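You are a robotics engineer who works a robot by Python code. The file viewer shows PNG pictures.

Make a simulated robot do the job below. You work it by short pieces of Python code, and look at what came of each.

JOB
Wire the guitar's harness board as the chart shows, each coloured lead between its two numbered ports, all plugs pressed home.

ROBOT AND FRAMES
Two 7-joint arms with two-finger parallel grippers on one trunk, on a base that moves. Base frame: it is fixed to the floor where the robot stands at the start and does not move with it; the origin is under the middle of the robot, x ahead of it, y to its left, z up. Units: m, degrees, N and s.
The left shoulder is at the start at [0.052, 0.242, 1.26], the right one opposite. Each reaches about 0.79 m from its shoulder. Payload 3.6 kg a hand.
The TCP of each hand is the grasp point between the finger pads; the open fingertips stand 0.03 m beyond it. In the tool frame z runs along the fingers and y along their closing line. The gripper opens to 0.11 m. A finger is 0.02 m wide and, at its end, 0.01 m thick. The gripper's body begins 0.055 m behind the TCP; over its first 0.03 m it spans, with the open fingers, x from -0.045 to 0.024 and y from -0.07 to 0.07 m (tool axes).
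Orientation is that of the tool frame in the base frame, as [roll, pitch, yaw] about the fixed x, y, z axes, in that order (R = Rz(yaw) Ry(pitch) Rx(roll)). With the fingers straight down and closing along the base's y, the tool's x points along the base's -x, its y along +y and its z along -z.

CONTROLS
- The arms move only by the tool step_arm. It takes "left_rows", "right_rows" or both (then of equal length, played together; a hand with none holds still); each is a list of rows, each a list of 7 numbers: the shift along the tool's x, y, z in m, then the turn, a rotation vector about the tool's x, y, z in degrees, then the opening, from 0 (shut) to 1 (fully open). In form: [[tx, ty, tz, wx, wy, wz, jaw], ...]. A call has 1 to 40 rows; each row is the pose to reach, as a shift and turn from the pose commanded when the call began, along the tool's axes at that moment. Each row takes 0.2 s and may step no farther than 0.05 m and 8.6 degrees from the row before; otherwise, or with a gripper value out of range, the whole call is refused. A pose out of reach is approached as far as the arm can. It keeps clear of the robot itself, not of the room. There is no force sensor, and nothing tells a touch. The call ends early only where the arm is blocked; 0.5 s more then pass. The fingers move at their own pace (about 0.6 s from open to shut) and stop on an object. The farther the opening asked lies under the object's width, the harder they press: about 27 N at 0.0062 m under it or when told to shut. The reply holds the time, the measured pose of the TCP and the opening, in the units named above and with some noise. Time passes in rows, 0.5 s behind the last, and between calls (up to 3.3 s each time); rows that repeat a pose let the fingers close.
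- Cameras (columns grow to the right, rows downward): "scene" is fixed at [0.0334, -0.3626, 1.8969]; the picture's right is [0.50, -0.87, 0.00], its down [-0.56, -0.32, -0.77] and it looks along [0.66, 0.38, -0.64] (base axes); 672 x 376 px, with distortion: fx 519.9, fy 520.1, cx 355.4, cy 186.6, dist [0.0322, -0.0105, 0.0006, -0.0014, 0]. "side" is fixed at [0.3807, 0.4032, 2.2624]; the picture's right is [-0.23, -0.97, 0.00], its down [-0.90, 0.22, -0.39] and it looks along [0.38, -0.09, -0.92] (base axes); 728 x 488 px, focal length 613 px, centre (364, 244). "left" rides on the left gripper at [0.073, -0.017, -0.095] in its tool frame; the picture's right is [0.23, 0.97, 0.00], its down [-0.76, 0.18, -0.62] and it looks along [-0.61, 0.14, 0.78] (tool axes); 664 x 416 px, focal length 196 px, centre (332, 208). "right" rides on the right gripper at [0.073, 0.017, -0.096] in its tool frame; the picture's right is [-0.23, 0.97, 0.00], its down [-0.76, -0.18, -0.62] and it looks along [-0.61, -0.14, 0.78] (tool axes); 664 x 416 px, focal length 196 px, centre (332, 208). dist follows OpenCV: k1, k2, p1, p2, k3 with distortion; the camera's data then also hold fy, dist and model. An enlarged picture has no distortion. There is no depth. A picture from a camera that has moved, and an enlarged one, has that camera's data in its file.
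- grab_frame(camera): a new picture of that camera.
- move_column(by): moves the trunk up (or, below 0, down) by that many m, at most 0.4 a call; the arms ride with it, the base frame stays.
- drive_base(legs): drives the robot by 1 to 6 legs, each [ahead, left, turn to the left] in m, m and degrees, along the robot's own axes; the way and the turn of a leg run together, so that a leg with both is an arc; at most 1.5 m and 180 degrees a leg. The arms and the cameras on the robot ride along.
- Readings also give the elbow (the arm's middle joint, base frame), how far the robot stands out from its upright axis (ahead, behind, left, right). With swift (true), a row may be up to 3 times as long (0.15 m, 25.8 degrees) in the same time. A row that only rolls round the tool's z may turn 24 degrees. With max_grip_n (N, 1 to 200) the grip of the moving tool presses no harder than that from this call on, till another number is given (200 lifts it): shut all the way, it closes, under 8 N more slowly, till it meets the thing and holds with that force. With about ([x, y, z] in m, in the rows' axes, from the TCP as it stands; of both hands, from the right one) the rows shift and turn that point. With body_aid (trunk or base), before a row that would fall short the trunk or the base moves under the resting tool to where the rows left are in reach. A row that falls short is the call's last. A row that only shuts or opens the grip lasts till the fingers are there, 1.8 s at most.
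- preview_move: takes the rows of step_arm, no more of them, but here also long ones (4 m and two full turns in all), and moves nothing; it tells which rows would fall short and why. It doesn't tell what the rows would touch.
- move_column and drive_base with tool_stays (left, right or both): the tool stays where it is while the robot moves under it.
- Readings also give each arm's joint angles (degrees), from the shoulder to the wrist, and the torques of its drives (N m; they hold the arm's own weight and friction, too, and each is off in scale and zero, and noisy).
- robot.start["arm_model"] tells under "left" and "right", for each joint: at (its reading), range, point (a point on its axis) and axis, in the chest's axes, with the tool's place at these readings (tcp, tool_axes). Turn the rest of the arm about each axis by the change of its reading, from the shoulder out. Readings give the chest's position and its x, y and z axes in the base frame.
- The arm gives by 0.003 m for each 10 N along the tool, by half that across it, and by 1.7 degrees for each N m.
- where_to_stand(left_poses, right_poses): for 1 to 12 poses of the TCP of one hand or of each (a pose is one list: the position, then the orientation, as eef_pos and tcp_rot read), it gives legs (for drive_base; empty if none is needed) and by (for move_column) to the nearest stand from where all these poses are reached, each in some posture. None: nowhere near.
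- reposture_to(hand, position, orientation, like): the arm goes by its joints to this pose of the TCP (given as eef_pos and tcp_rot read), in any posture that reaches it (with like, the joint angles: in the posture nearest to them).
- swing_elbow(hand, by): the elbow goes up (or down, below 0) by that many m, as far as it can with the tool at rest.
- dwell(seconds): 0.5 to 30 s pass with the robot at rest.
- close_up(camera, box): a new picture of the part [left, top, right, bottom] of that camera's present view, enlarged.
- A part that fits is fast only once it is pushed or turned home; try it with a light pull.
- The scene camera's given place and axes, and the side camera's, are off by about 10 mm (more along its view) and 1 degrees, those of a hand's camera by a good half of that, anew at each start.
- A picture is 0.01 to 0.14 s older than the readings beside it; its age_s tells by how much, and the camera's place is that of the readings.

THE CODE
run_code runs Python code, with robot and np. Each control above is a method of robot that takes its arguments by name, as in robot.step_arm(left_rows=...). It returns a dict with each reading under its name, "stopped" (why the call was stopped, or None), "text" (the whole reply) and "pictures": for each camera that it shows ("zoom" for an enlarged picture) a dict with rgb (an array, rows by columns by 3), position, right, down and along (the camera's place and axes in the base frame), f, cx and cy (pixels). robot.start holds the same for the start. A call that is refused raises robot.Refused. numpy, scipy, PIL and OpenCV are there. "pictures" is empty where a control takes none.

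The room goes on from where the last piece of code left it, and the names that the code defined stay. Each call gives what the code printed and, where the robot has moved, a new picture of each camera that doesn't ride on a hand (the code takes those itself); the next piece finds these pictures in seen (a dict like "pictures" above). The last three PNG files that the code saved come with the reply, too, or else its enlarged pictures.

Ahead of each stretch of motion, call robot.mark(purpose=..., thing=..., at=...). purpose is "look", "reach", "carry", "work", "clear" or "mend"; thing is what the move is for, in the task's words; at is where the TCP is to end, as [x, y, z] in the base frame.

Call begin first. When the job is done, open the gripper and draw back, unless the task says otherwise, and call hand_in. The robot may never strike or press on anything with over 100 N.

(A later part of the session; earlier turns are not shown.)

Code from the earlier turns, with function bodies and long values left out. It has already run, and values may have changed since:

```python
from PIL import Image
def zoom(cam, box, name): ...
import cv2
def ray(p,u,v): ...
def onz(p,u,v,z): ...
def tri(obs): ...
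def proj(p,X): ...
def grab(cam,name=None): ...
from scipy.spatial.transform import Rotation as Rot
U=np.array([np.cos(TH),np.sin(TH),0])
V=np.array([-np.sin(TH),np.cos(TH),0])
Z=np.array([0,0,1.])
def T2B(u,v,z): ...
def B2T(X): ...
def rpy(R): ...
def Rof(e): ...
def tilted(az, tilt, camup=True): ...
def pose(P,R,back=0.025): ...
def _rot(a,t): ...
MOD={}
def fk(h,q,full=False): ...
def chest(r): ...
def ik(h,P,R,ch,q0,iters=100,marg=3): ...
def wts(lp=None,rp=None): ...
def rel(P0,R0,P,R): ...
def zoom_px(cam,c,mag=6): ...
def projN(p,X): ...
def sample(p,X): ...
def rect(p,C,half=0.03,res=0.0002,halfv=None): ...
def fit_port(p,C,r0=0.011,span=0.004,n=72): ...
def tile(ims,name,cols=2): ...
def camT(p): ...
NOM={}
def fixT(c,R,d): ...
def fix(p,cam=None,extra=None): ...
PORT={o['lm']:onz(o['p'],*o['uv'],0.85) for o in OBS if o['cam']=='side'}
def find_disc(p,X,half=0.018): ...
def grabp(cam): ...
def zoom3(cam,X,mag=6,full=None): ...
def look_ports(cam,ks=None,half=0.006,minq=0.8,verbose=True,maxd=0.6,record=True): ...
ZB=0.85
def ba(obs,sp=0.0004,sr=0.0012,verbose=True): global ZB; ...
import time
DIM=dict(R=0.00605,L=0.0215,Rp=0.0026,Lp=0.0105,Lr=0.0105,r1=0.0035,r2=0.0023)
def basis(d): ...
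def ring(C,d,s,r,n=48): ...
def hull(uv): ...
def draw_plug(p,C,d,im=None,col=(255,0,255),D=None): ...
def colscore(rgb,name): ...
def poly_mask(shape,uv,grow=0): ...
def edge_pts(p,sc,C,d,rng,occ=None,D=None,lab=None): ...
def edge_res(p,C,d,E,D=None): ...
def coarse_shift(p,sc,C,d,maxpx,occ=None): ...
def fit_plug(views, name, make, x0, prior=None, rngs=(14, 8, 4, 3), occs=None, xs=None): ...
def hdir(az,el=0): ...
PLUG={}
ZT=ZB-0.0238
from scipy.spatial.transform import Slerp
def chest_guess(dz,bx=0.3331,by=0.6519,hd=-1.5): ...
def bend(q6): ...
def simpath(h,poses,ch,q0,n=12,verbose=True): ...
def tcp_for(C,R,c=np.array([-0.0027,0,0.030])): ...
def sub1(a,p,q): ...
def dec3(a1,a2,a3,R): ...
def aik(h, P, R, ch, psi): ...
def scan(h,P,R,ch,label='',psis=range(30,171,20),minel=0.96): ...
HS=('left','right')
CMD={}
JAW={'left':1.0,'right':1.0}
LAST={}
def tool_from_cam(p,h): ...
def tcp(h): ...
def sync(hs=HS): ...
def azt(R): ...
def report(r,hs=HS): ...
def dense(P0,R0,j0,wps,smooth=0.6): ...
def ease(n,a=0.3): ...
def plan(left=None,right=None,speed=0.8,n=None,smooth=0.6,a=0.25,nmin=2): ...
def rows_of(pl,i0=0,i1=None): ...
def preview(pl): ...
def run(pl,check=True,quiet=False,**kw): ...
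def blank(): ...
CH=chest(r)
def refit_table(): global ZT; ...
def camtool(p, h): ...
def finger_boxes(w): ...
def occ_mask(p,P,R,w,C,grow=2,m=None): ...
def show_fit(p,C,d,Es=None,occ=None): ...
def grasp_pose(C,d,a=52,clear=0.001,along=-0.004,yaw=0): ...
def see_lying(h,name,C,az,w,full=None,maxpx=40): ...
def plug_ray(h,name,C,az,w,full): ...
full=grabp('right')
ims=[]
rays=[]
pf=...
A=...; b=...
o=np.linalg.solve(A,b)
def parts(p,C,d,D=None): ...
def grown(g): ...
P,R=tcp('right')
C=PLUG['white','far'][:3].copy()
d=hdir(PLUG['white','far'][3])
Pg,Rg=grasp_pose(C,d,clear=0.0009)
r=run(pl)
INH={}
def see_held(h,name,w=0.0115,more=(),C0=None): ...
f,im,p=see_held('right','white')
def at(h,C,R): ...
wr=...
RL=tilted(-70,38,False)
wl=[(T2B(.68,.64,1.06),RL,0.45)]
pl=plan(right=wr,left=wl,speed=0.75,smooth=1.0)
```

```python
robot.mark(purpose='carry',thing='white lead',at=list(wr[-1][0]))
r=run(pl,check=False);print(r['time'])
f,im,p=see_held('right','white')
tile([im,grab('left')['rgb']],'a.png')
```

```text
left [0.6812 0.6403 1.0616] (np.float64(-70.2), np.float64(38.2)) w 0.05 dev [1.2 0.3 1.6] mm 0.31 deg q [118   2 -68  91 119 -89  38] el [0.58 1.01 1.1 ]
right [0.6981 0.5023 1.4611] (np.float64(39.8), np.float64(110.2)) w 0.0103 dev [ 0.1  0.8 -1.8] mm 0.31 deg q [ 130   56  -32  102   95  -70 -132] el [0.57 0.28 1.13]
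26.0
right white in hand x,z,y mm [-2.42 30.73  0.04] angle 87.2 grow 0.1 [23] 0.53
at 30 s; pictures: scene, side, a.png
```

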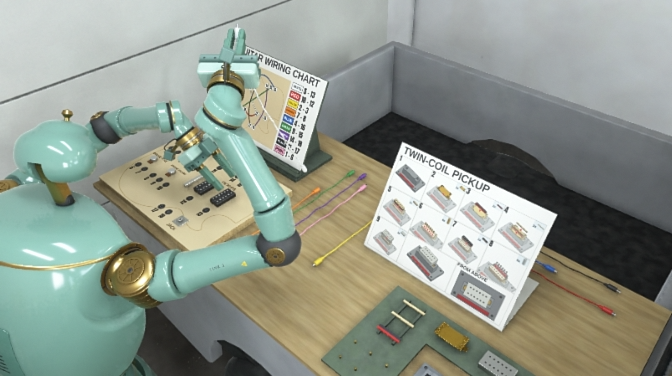

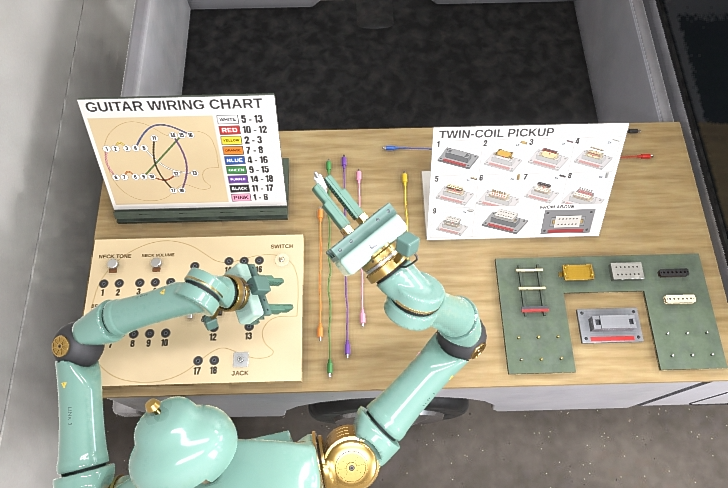

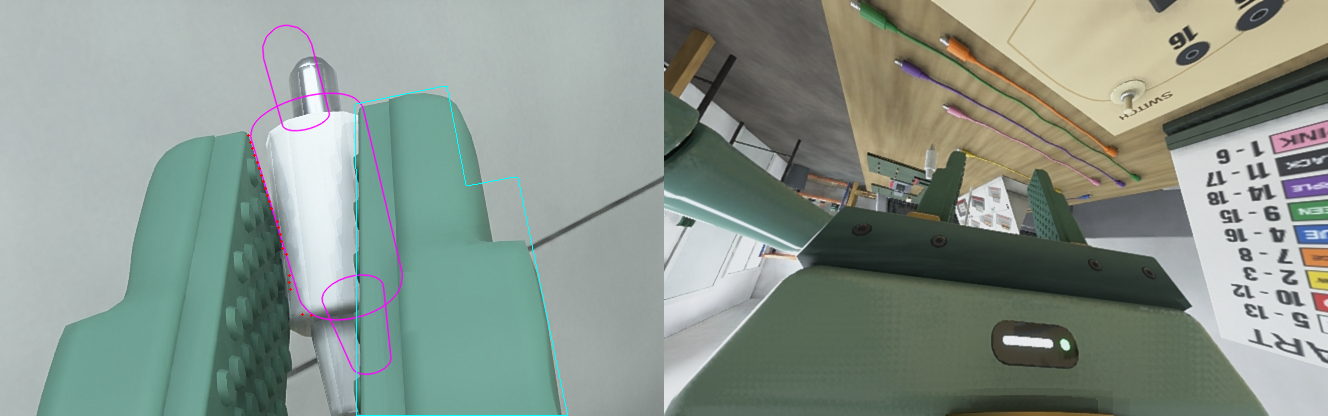

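```python
a=zoom_px('left',(266,162));b=zoom_px('left',(266,162));pf=fix(a)
C0_=onz(pf,332,208,1.0);print(B2T(C0_))
c=zoom3('side',T2B(.70,.5,1.0),3);d=zoom3('scene',T2B(.70,.5,1.0),3)
tile([a['rgb'],b['rgb'],c['rgb'],d['rgb']],'a.png')
```

```text
[0.6537 0.5078 1.    ]
at 36 s; pictures: a.png
```

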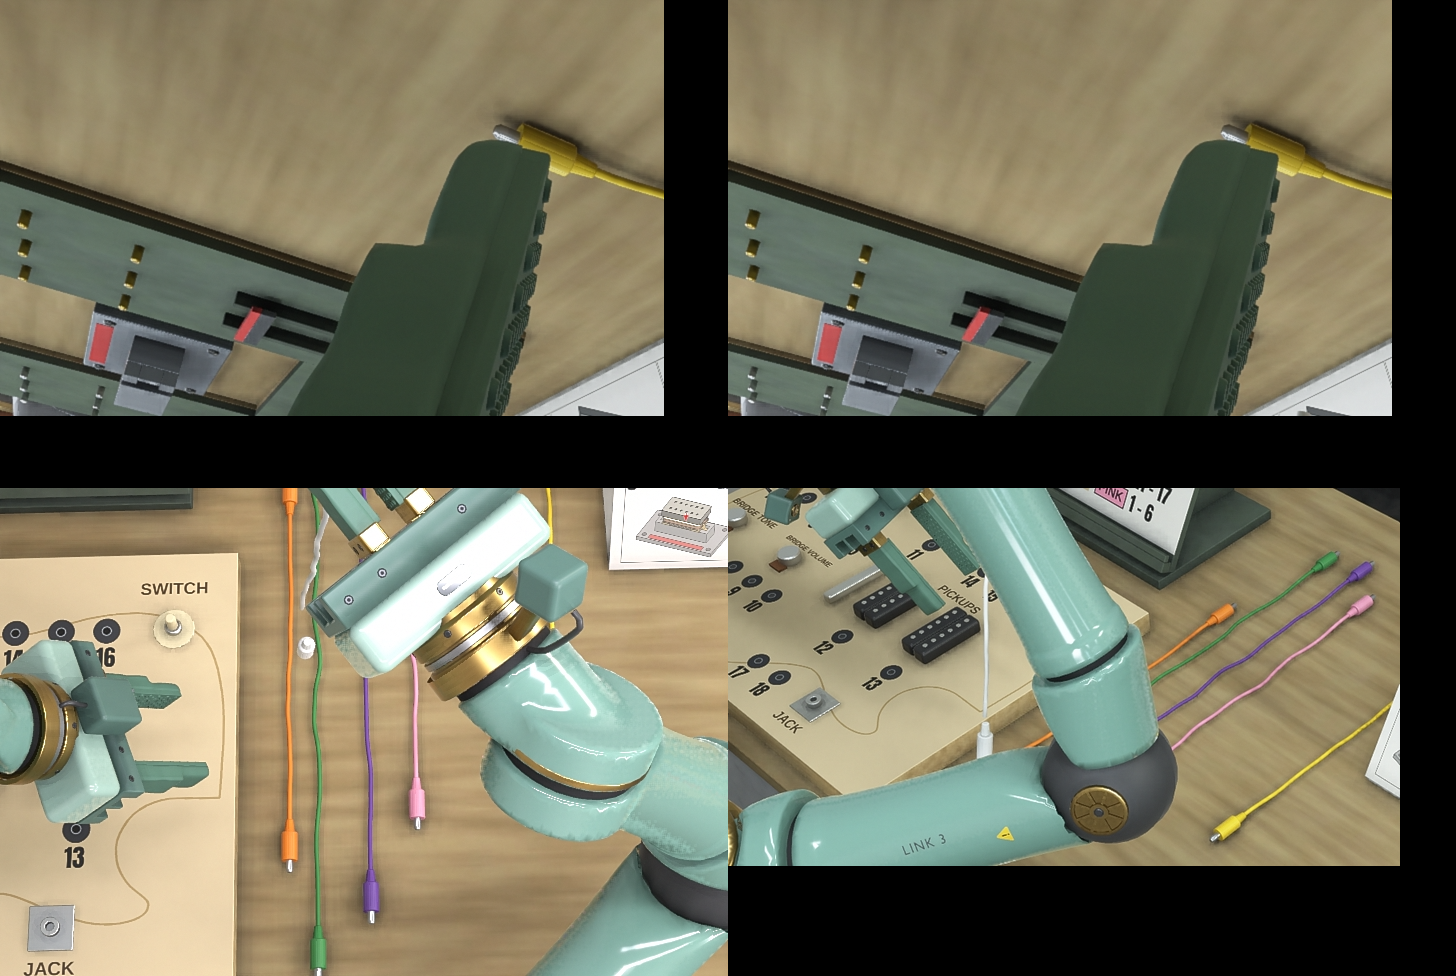

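```python
ims=[];t0=time.time()
for i in range(12):
    r=robot.close_up(camera='left',box=[232,110,432,235]);ims.append(cv2.resize(r['pictures']['zoom']['rgb'],None,fx=.5,fy=.5,interpolation=cv2.INTER_AREA));print(round(time.time()-t0,2),r['pictures']['zoom'].get('age_s'),r['text'][:80].replace('\n',' '),r['pictures']['zoom']['position'])
tile(ims,'a.png',4)
```

```text
7.21 0.076 3.32 times; it has an f, cx and cy of its own [0.7676 0.5962 1.0913]
8.76 0.078 3.32 times; it has an f, cx and cy of its own [0.7676 0.5962 1.0913]
10.26 0.083 3.32 times; it has an f, cx and cy of its own [0.7676 0.5962 1.0913]
11.86 0.088 3.32 times; it has an f, cx and cy of its own [0.7676 0.5962 1.0913]
13.42 0.097 3.32 times; it has an f, cx and cy of its own [0.7676 0.5962 1.0913]
15.14 0.099 3.32 times; it has an f, cx and cy of its own [0.7676 0.5962 1.0913]
16.91 0.091 3.32 times; it has an f, cx and cy of its own [0.7676 0.5962 1.0913]
18.52 0.087 3.32 times; it has an f, cx and cy of its own [0.7676 0.5962 1.0913]
20.13 0.072 3.32 times; it has an f, cx and cy of its own [0.7676 0.5962 1.0913]
21.7 0.091 3.32 times; it has an f, cx and cy of its own [0.7676 0.5962 1.0913]
23.39 0.096 3.32 times; it has an f, cx and cy of its own [0.7676 0.5962 1.0913]
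25.12 0.068 3.32 times; it has an f, cx and cy of its own [0.7676 0.5962 1.0913]
at 44 s; pictures: a.png
```

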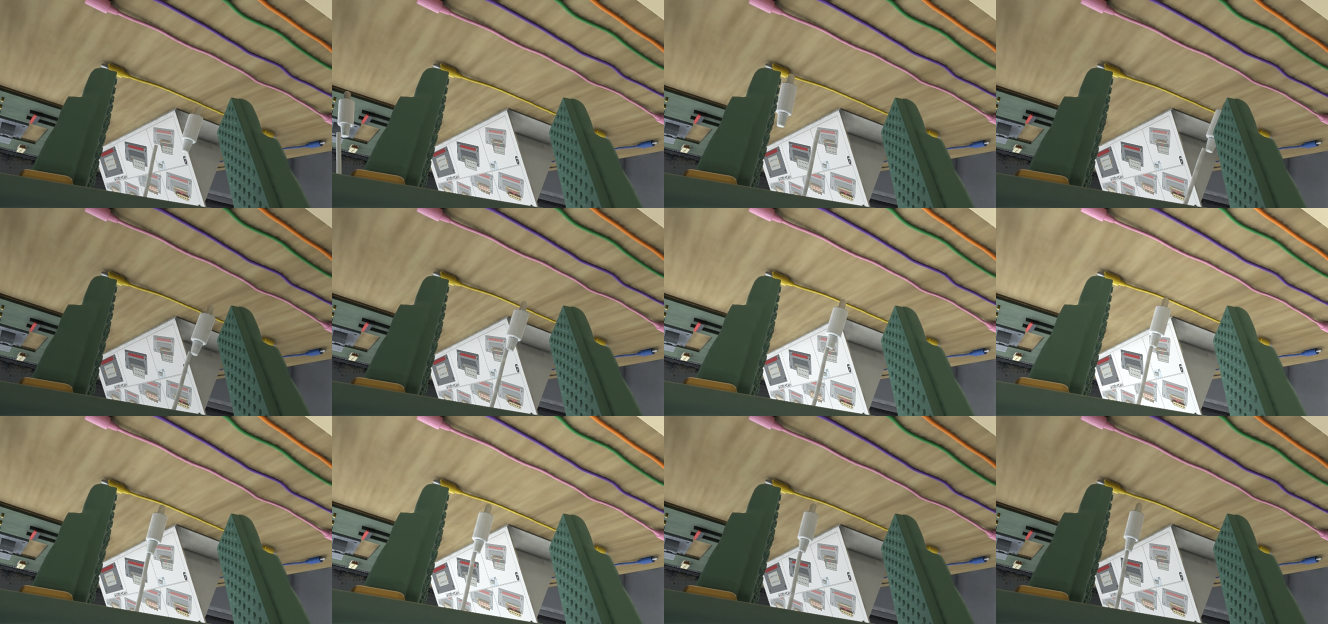

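```python
X,e=tri([(fix(c),306,160),(fix(d),257,255)]);print(B2T(X),e)
A_=CMD['right'][0]+CMD['right'][1]@INH['right'][0];print(B2T(A_),np.linalg.norm(A_-X))
a=zoom3('side',T2B(.70,.51,1.0),3);b=zoom3('scene',T2B(.70,.51,1.1),2);c2=grabp('left')
tile([a['rgb'],b['rgb']],'a.png')
```

```text
[0.7186 0.5566 0.9318] [0.06864843126216419, 0.06864843126216431]
[0.72 0.52 1.47] 0.5394382127479804
at 46 s; pictures: a.png
```

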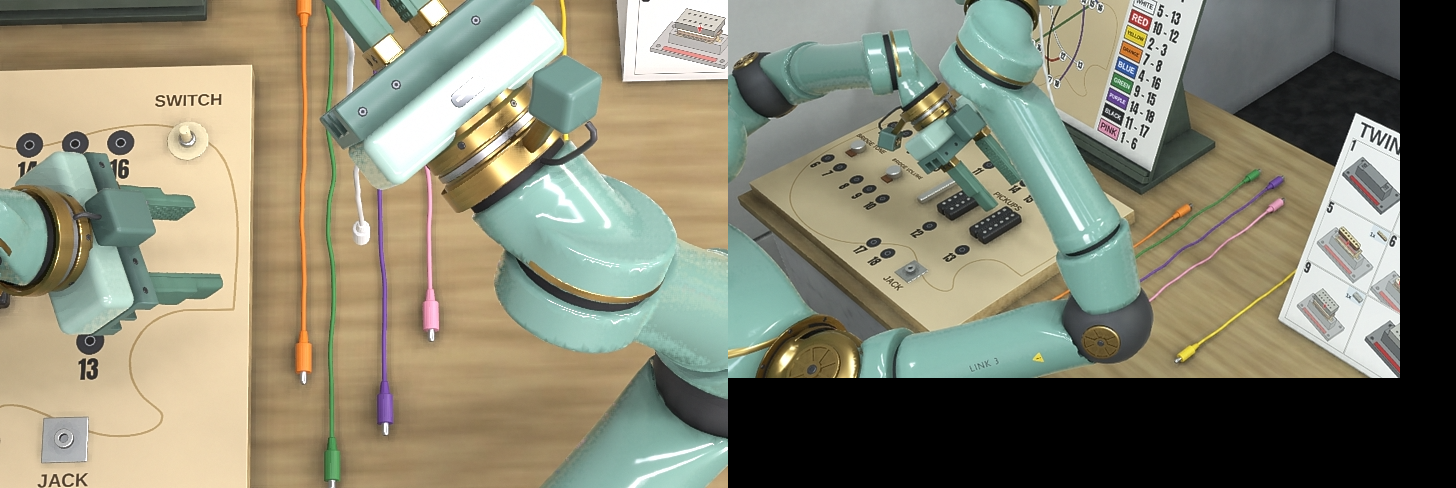

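```python
wr=[at('right',T2B(.685,.65,1.45),tilted(40,110)),at('right',T2B(.675,.663,1.384),tilted(40,110))]
wl=[(T2B(.64,.78,1.05),RL,0.45),(T2B(.635,.78,1.0),RL,0.45)]
robot.mark(purpose='mend',thing='white lead, still its swinging plug',at=list(wr[-1][0]))
pl=plan(right=wr,left=wl,n=14);pl['left']=plan(left=wl,n=9)['left'];pl['left']+=[pl['left'][-1]]*5
r=run(pl);print(r['time'])
a=zoom3('side',T2B(.66,.65,.93),4);b=zoom3('scene',T2B(.66,.65,.93),4);c=zoom3('left',T2B(.66,.65,.93),3)
tile([a['rgb'],b['rgb'],c['rgb']],'a.png')
```

```text
left [0.635  0.78   1.0004] (np.float64(-70.0), np.float64(38.3)) w 0.05 dev [ 0.  -0.   0.4] mm 0.31 deg q [107  30 -66 120 120 -87  37] el [0.53 1.15 1.04]
right [0.6546 0.6433 1.375 ] (np.float64(39.9), np.float64(110.2)) w 0.0103 dev [ 1.7 -1.2 -2. ] mm 0.26 deg q [129  48 -42 128  71 -80 -95] el [0.6  0.32 1.13]
49.0
at 52 s; pictures: scene, side, a.png
```

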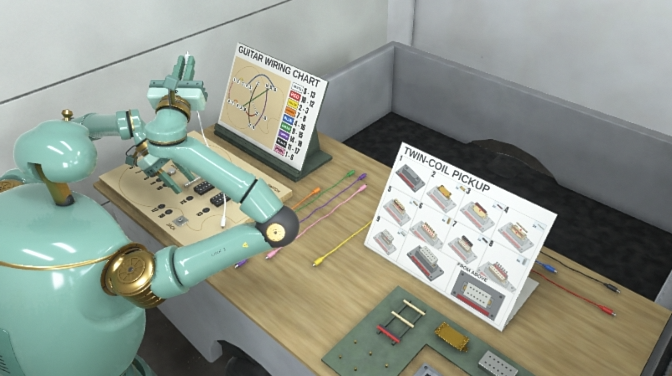

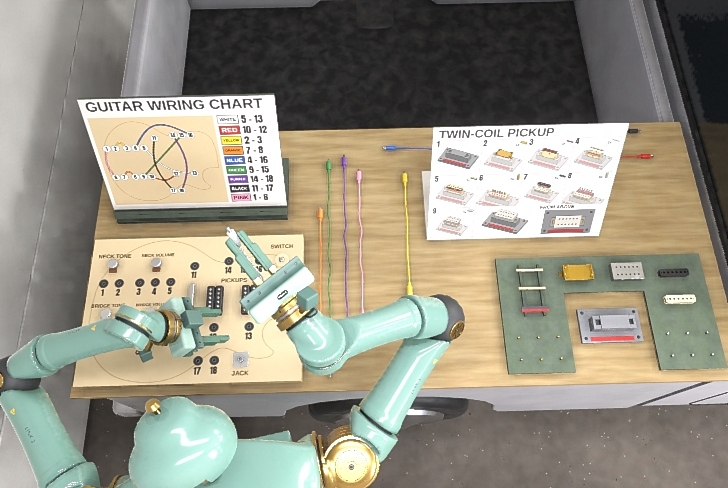

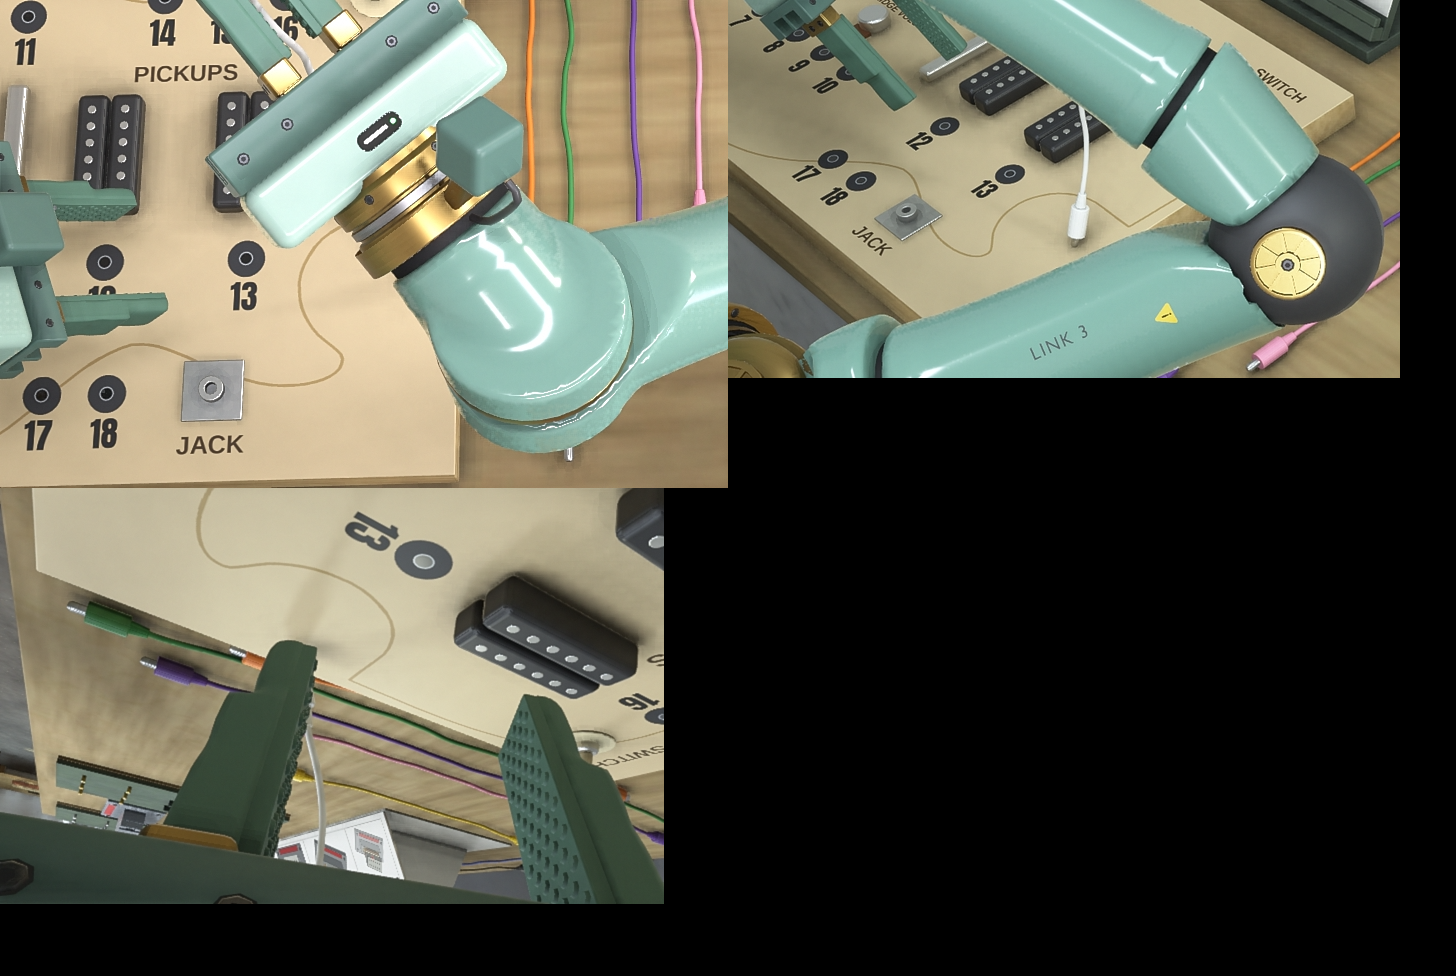

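```python
def axis_of(a,b):
    d=-Z+a*U+b*V;return d/np.linalg.norm(d)
def see_free(name,C,d,cams,jaws=None,tipz=None,sigC=0.01,maxpx=45,coarse=True,sigd=0.15,pics=None):
    # a plug with its pin roughly down, from several cameras
    ps=pics or [zoom3(c,C) for c in cams];views=[fix(p) for p in ps];occs=[]
    for p,v in zip(ps,views):
        m=None
        for h in HS:
            P,R=tool_from_cam(p,h) if p['cam']==h else CMD[h]
            if np.linalg.norm(P-C)<0.25:m=occ_mask(v,P,R,LAST[h+'_width'],C,grow=2 if p['cam']==h else 4,m=m)
        occs.append(m)
    C0=C.copy()
    if coarse:
        A=np.eye(3)*1e-3;b=A@C
        for v,oc in zip(views,occs):
            sc=colscore(v['rgb'],name);sh,q=coarse_shift(v,sc if oc is None else sc*~oc,C,d,maxpx)
            if q>0.25:o,dr=ray(v,*(projN(v,C)+sh));M=np.eye(3)-np.outer(dr,dr);A+=M;b+=M@o
            else:print('weak',v['cam'],q)
        if tipz is not None:A[2,2]+=1;b[2]+=tipz+0.021
        C=np.linalg.solve(A,b)
    mk=lambda x:(x[:3],axis_of(x[3],x[4]),grown(x[5]));a0,b0=d@U/-d[2],d@V/-d[2]
    def pr(x):
        o=list((x[:3]-C0)/sigC)+[(x[3]-a0)/sigd,(x[4]-b0)/sigd,(x[5]-0.0001)/0.00003]
        if tipz is not None:o.append((x[2]+0.0185*axis_of(x[3],x[4])[2]-0.0025-tipz)/0.0001)
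        return o
    x,info=fit_plug(views,name,mk,[*C,a0,b0,0.0001],prior=pr,occs=occs,xs=[1e-3]*3+[.05,.05,1e-3],rngs=(12,7,4,3))
    C,d=mk(x)[:2];print(name,'free',B2T(C),'lean u,v',np.round(np.degrees(np.arctan(x[3:5])),1),'grow',round(x[5]*1e3,2),info['n'],round(info['rms'],2))
    ims=[]
    for v,E,oc in zip(views,info['Es'],occs):
        im=show_fit(v,C,d,E,oc)
        if v['cam'] in('side','scene'):
            c=np.clip(projN(v,C).astype(int),[83,104],[im.shape[1]-83,im.shape[0]-104]);im=cv2.resize(im[c[1]-104:c[1]+104,c[0]-83:c[0]+83],None,fx=2,fy=2)
        else:
            c=int(np.clip(projN(v,C)[0],166,664-166));im=im[:,c-166:c+166]
        ims.append(im)
    return C,d,ims
tip=onz(fix(b),348,246,ZB);print(B2T(tip))
CB,dB,ims=see_free('white',tip+Z*0.021,-Z,['scene'],tipz=ZB)
def align(a,b):return Rot.align_vectors([b],[a])[0].as_matrix()
TILT=38;DN=np.array([np.sin(np.radians(TILT)),0,np.cos(np.radians(TILT))])
# catch: the axis crosses the fingertip edge at x=0, 4 mm of body left below the lowest corner
CCATCH=np.array([0,0,0.0295])-DN*0.0009
def catch_pose(C,d,az):
    R=align(-Z,d)@tilted(az,TILT,False);return C-R@CCATCH,R
Pc,Rc=catch_pose(CB,dB,-70);print(B2T(Pc),azt(Rc))
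robot.mark(purpose='reach',thing='white lead, hanging plug',at=list(Pc))
r=run(plan(left=[(Pc-Rc[:,2]*0.03-hdir(np.radians(-70))*0.015,Rc,0.4)]))
CB,dB,ims2=see_free('white',CB,dB,['left','scene'],tipz=ZB);tile(ims+ims2,'a.png',4)
```

```text
[0.6465 0.6247 0.901 ]
white free [0.6525 0.625  0.9206] lean u,v [-22.4  -2.9] grow 0.05 [78] 0.09
[0.6551 0.6432 0.9428] (np.float64(-99.2), np.float64(38.7))
left [0.6532 0.676  0.9688] (np.float64(-98.9), np.float64(39.0)) w 0.0442 dev [0.3 0.2 2.6] mm 0.45 deg q [104  10 -71  97 129 -86  39] el [0.58 1.05 1.03]
white free [0.6514 0.6279 0.9211] lean u,v [-20.8 -13.3] grow 0.08 [48, 82] 0.1
at 54 s; pictures: scene, side, a.png
```

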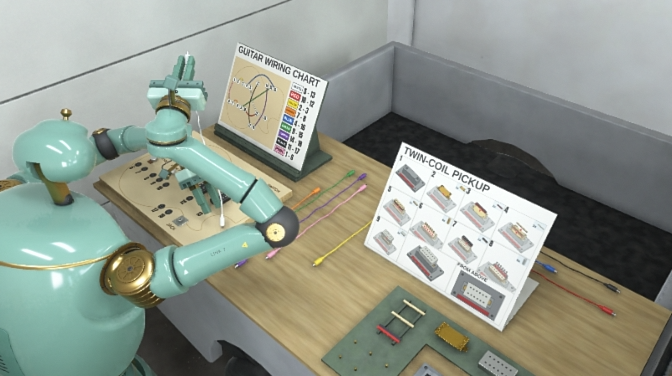

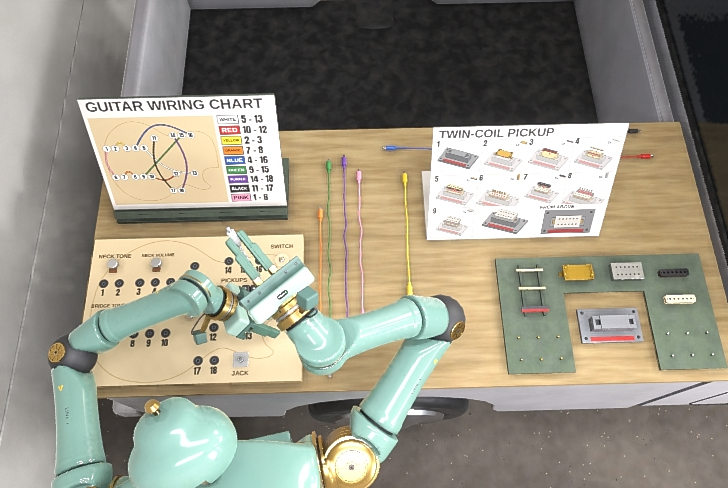

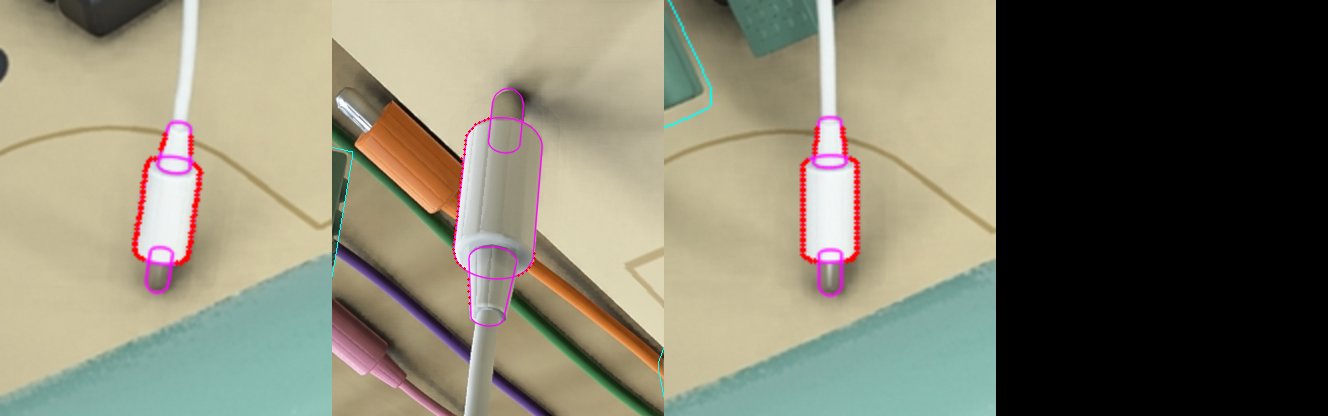

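```python
L=[]
for i in range(3):
    C_,d_,_=see_free('white',CB,dB,['left','scene'],tipz=ZB);L.append(np.r_[C_,d_])
L=np.mean(L,0);CB=L[:3];dB=L[3:]/np.linalg.norm(L[3:])
Pc,Rc=catch_pose(CB,dB,-70);print(B2T(Pc),azt(Rc))
print('lowest',min((Pc+Rc@[x,y,0.0295])[2] for x in(-.01,.01) for y in(-.024,.024))-ZB)
CMD['left']=((CMD['left'][0]+tcp('left')[0])/2,CMD['left'][1])
pl=plan(left=[(Pc,Rc,0.28)],n=4);pl['left']+=[(Pc,Rc,0.0)]
r=run(pl)
INH['left']=(CCATCH.copy(),DN.copy())
f,im,p=see_held('left','white');a=zoom3('scene',CB);tile([im,a['rgb']],'a.png')
```

```text
white free [0.6514 0.6279 0.9211] lean u,v [-20.7 -13.5] grow 0.08 [47, 82] 0.11
white free [0.6514 0.6279 0.9211] lean u,v [-20.7 -13.4] grow 0.07 [46, 82] 0.09
white free [0.6514 0.6279 0.9211] lean u,v [-20.7 -13.4] grow 0.07 [46, 82] 0.09
[0.6527 0.6497 0.9399] (np.float64(-94.0), np.float64(48.2))
lowest 0.0033881030176847737
left [0.6529 0.6495 0.9413] (np.float64(-93.9), np.float64(48.4)) w 0.0105 dev [ 0.2 -0.2  1.3] mm 0.21 deg q [ 94  10 -69 101 116 -76  35] el [0.57 1.05 0.97]
left white in hand x,z,y mm [-0.55 28.79  0.  ] angle 38.0 grow 0.1 [4] 99
at 55 s; pictures: scene, side, a.png
```

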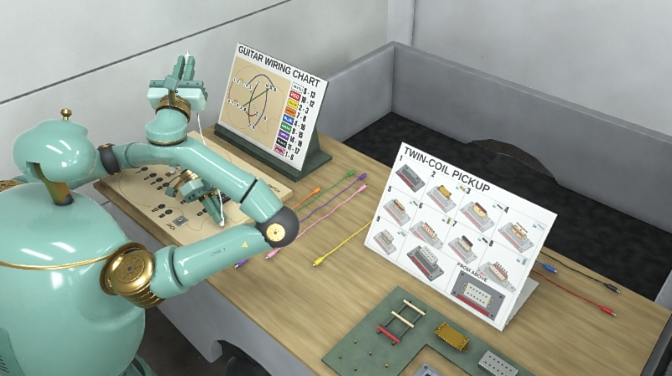

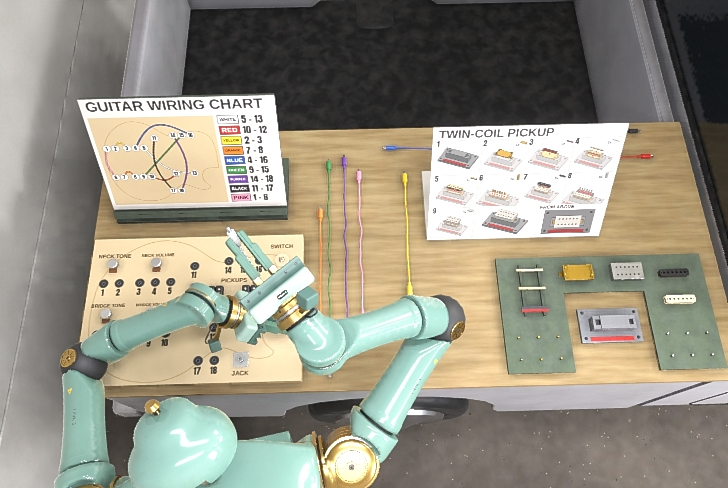

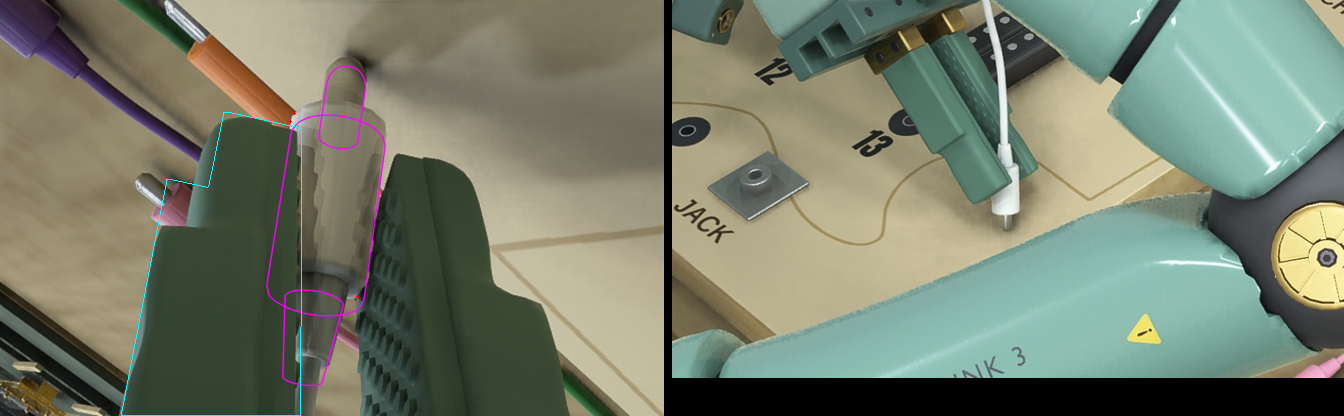

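```python
def spheres(h,q,ch,w=0.012):
    p,R,pts,axs=fk(h,q,True);c,Rc=ch;P=Rc@p+c;R=Rc@R;S,E,W=[Rc@pts[i]+c for i in(1,3,5)];o=[]
    for t in np.linspace(0.3,1,5):o.append((S+(E-S)*t,0.052,'upper'))
    for t in np.linspace(0.2,0.8,4):o.append((E+(W-E)*t,0.047,'fore'))
    o.append((W,0.065,'wrist'));o.append((P-R[:,2]*0.135,0.047,'ring'))
    for y in(-.036,0,.036):o.append((P+R@[0,y,-.08],0.033,'body'))
    o.append((P+R@[-.028,0,-.09],0.03,'box'));o.append((P+R@(NOM[h][0]+[0.005,0,-.005]),0.022,'cam'))
    for z in(-.04,-.015,.01):o.append((P+R@[0,0,z],w/2+0.016,'finger'))
    return np.array([B2T(x[0]) for x in o]),np.array([x[1] for x in o]),[x[2] for x in o]
def boxd(X,lo,hi):
    d=np.maximum(np.maximum(np.array(lo)-X,X-np.array(hi)),0);return np.linalg.norm(d,axis=-1)
def sheetd(X,a,b,v0,v1):
    a=np.array(a);b=np.array(b);Y=X[:,[0,2]];t=np.clip((Y-a)@(b-a)/((b-a)@(b-a)),0,1);d=np.linalg.norm(Y-a-t[:,None]*(b-a),axis=1);return np.hypot(d,np.maximum(0,np.maximum(v0-X[:,1],X[:,1]-v1)))
def obstacles(X):
    return dict(table=boxd(X,[.515,-.4,.8],[1.2,1.115,ZT]),board=boxd(X,[.535,.598,.8],[.888,1.105,ZB]),chart=np.minimum(sheetd(X,(.97,.91),(1.10,1.165),.635,1.065),boxd(X,[.935,.635,.8],[1.11,1.07,.905])),poster=np.minimum(sheetd(X,(.868,.878),(1.024,1.143),-.122,.305),boxd(X,[.95,-.06,.8],[1.06,.25,1.0])),wall=1.42-X[:,1])
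def simplan(pl,ch=None,q0=None,verbose=True):
    ch=ch or chest(LAST);q={h:np.array((q0 or LAST)[h+'_joint angles'],float) for h in HS};n=len(next(iter(pl.values())));best={};me={h:0 for h in HS};mm={h:(99,0) for h in HS}
    def upd(k,v,tag):
        if k not in best or v<best[k][0]:best[k]=(round(float(v),3),)+tag
    for i in range(n):
        S={}
        for h in HS:
            w=0.012
            if h in pl:
                P,R,j=pl[h][i];q[h],e,el=ik(h,P,R,ch,q[h],iters=30,marg=1);me[h]=max(me[h],e);w=max(w,j*0.11)
                m=np.minimum(q[h]-MOD[h]['rng'][:,0],MOD[h]['rng'][:,1]-q[h]);mm[h]=min(mm[h],(round(m.min()),int(m.argmin())+1))
            S[h]=X,rr,nm=spheres(h,q[h],ch,w)
            if h in pl:
                for k,d in obstacles(X).items():
                    d=d-rr
                    if k in('table','board'):
                        j=np.argmin(d[:10]);upd(h[0]+' arm-'+k,d[j],(nm[j],i))
                    else:j=np.argmin(d);upd(h[0]+'-'+k,d[j],(nm[j],i))
        D=np.linalg.norm(S['left'][0][:,None]-S['right'][0][None],axis=-1)-S['left'][1][:,None]-S['right'][1][None];a,b=np.unravel_index(D.argmin(),D.shape);upd('arms',D[a,b],(S['left'][2][a],S['right'][2][b],i))
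    if verbose:
        print('rows',n,{k:v for k,v in best.items() if v[0]<0.1})
        for h in pl:print('  ',h,np.round(q[h]).astype(int),'err',round(me[h],4),'margin',mm[h],'elbow',np.round(spheres(h,q[h],ch)[0][4],2))
        if len(pl)==2 and all(h in INH for h in HS):print('   plug distance',np.round([np.linalg.norm(a[0]+a[1]@INH['left'][0]-b[0]-b[1]@INH['right'][0]) for a,b in zip(pl['left'],pl['right'])],2))
    return {h+'_joint angles':q[h] for h in HS},best
def ins_R(h,az):
    d=INH[h][1];return tilted(az,np.degrees(np.arctan2(d[0],d[2])),False)
def hover(h,k,az,gap=0.02):return at(h,PORT[k]+Z*(0.021+gap),ins_R(h,az))
def pad(pl,before=0,after=0,h=None):
    return [(*CMD[h],JAW[h])]*before+pl+[pl[-1]]*after
INH['left']=(CCATCH+DN*0.0015,DN.copy())
wl=[at('left',T2B(.67,.68,1.0),tilted(-80,38,False)),at('left',T2B(.77,.90,1.03),tilted(-60,38,False)),hover('left',5,-60)]
Rm=Slerp([0,1],Rot.from_matrix([CMD['right'][1],ins_R('right',85)]))
wr=[at('right',T2B(.68,.66,1.25),Rm(0.4).as_matrix()),at('right',T2B(.67,.70,1.07),Rm(0.9).as_matrix()),hover('right',13,85)]
pl=plan(left=wl,right=wr,speed=0.9,smooth=1.0);simplan(pl)
print([azt(x[1]) for x in pl['right'][::4]])
Image.fromarray(np.zeros((8,8,3),np.uint8)).save('a.png')
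```

```text
rows 30 {'l arm-table': (0.044, 'upper', 0), 'l arm-board': (0.02, 'upper', 0)}
   left [ 97  39 -61  97 121 -91  12] err 0.0002 margin (32, 2) elbow [0.49 1.19 1.  ]
   right [113  54 -80 130 120 -72  23] err 0.0001 margin (13, 4) elbow [0.61 0.3  1.06]
   plug distance [0.47 0.46 0.46 0.44 0.43 0.4  0.38 0.35 0.33 0.3  0.28 0.26 0.24 0.23
 0.22 0.21 0.2  0.2  0.21 0.21 0.22 0.22 0.23 0.22 0.22 0.22 0.22 0.22
 0.22 0.22]
[(np.float64(39.8), np.float64(109.9)), (np.float64(33.7), np.float64(105.0)), (np.float64(23.2), np.float64(89.1)), (np.float64(19.5), np.float64(69.4)), (np.float64(25.0), np.float64(49.9)), (np.float64(46.4), np.float64(35.8)), (np.float64(76.3), np.float64(35.3)), (np.float64(84.8), np.float64(37.9))]
at 55 s; pictures: a.png
```

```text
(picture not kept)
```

```python
robot.mark(purpose='carry',thing='white lead to ports 5 and 13',at=list(wr[-1][0]))
r=run(pl);print(r['time'])
def plugC(h):return CMD[h][0]+CMD[h][1]@INH[h][0]
ims=[]
for h in HS:
    C=plugC(h)-Z*0.015
    ims+=[zoom3(h,C,4)['rgb'],zoom3('side',C)['rgb'][36:452,182:546],zoom3('scene',C)['rgb'][:,150:520]]
o=np.zeros((832,664+364+370,3),np.uint8)
for i in range(2):
    x=0
    for im in ims[3*i:3*i+3]:o[416*i:416*i+im.shape[0],x:x+im.shape[1]]=im;x+=im.shape[1]
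Image.fromarray(o).save('a.png')
```

```text
left [0.7641 0.9236 0.9655] (np.float64(-60.0), np.float64(38.2)) w 0.0105 dev [ 0.5  0.4 -0.4] mm 0.43 deg q [ 98  39 -62  97 122 -91  12] el [0.49 1.19 1.01]
right [0.6619 0.7012 0.9621] (np.float64(85.0), np.float64(38.0)) w 0.0103 dev [ 2.6  1.6 -1.1] mm 0.05 deg q [114  54 -80 130 120 -72  23] el [0.61 0.3  1.06]
61.7
at 62 s; pictures: scene, side, a.png
```

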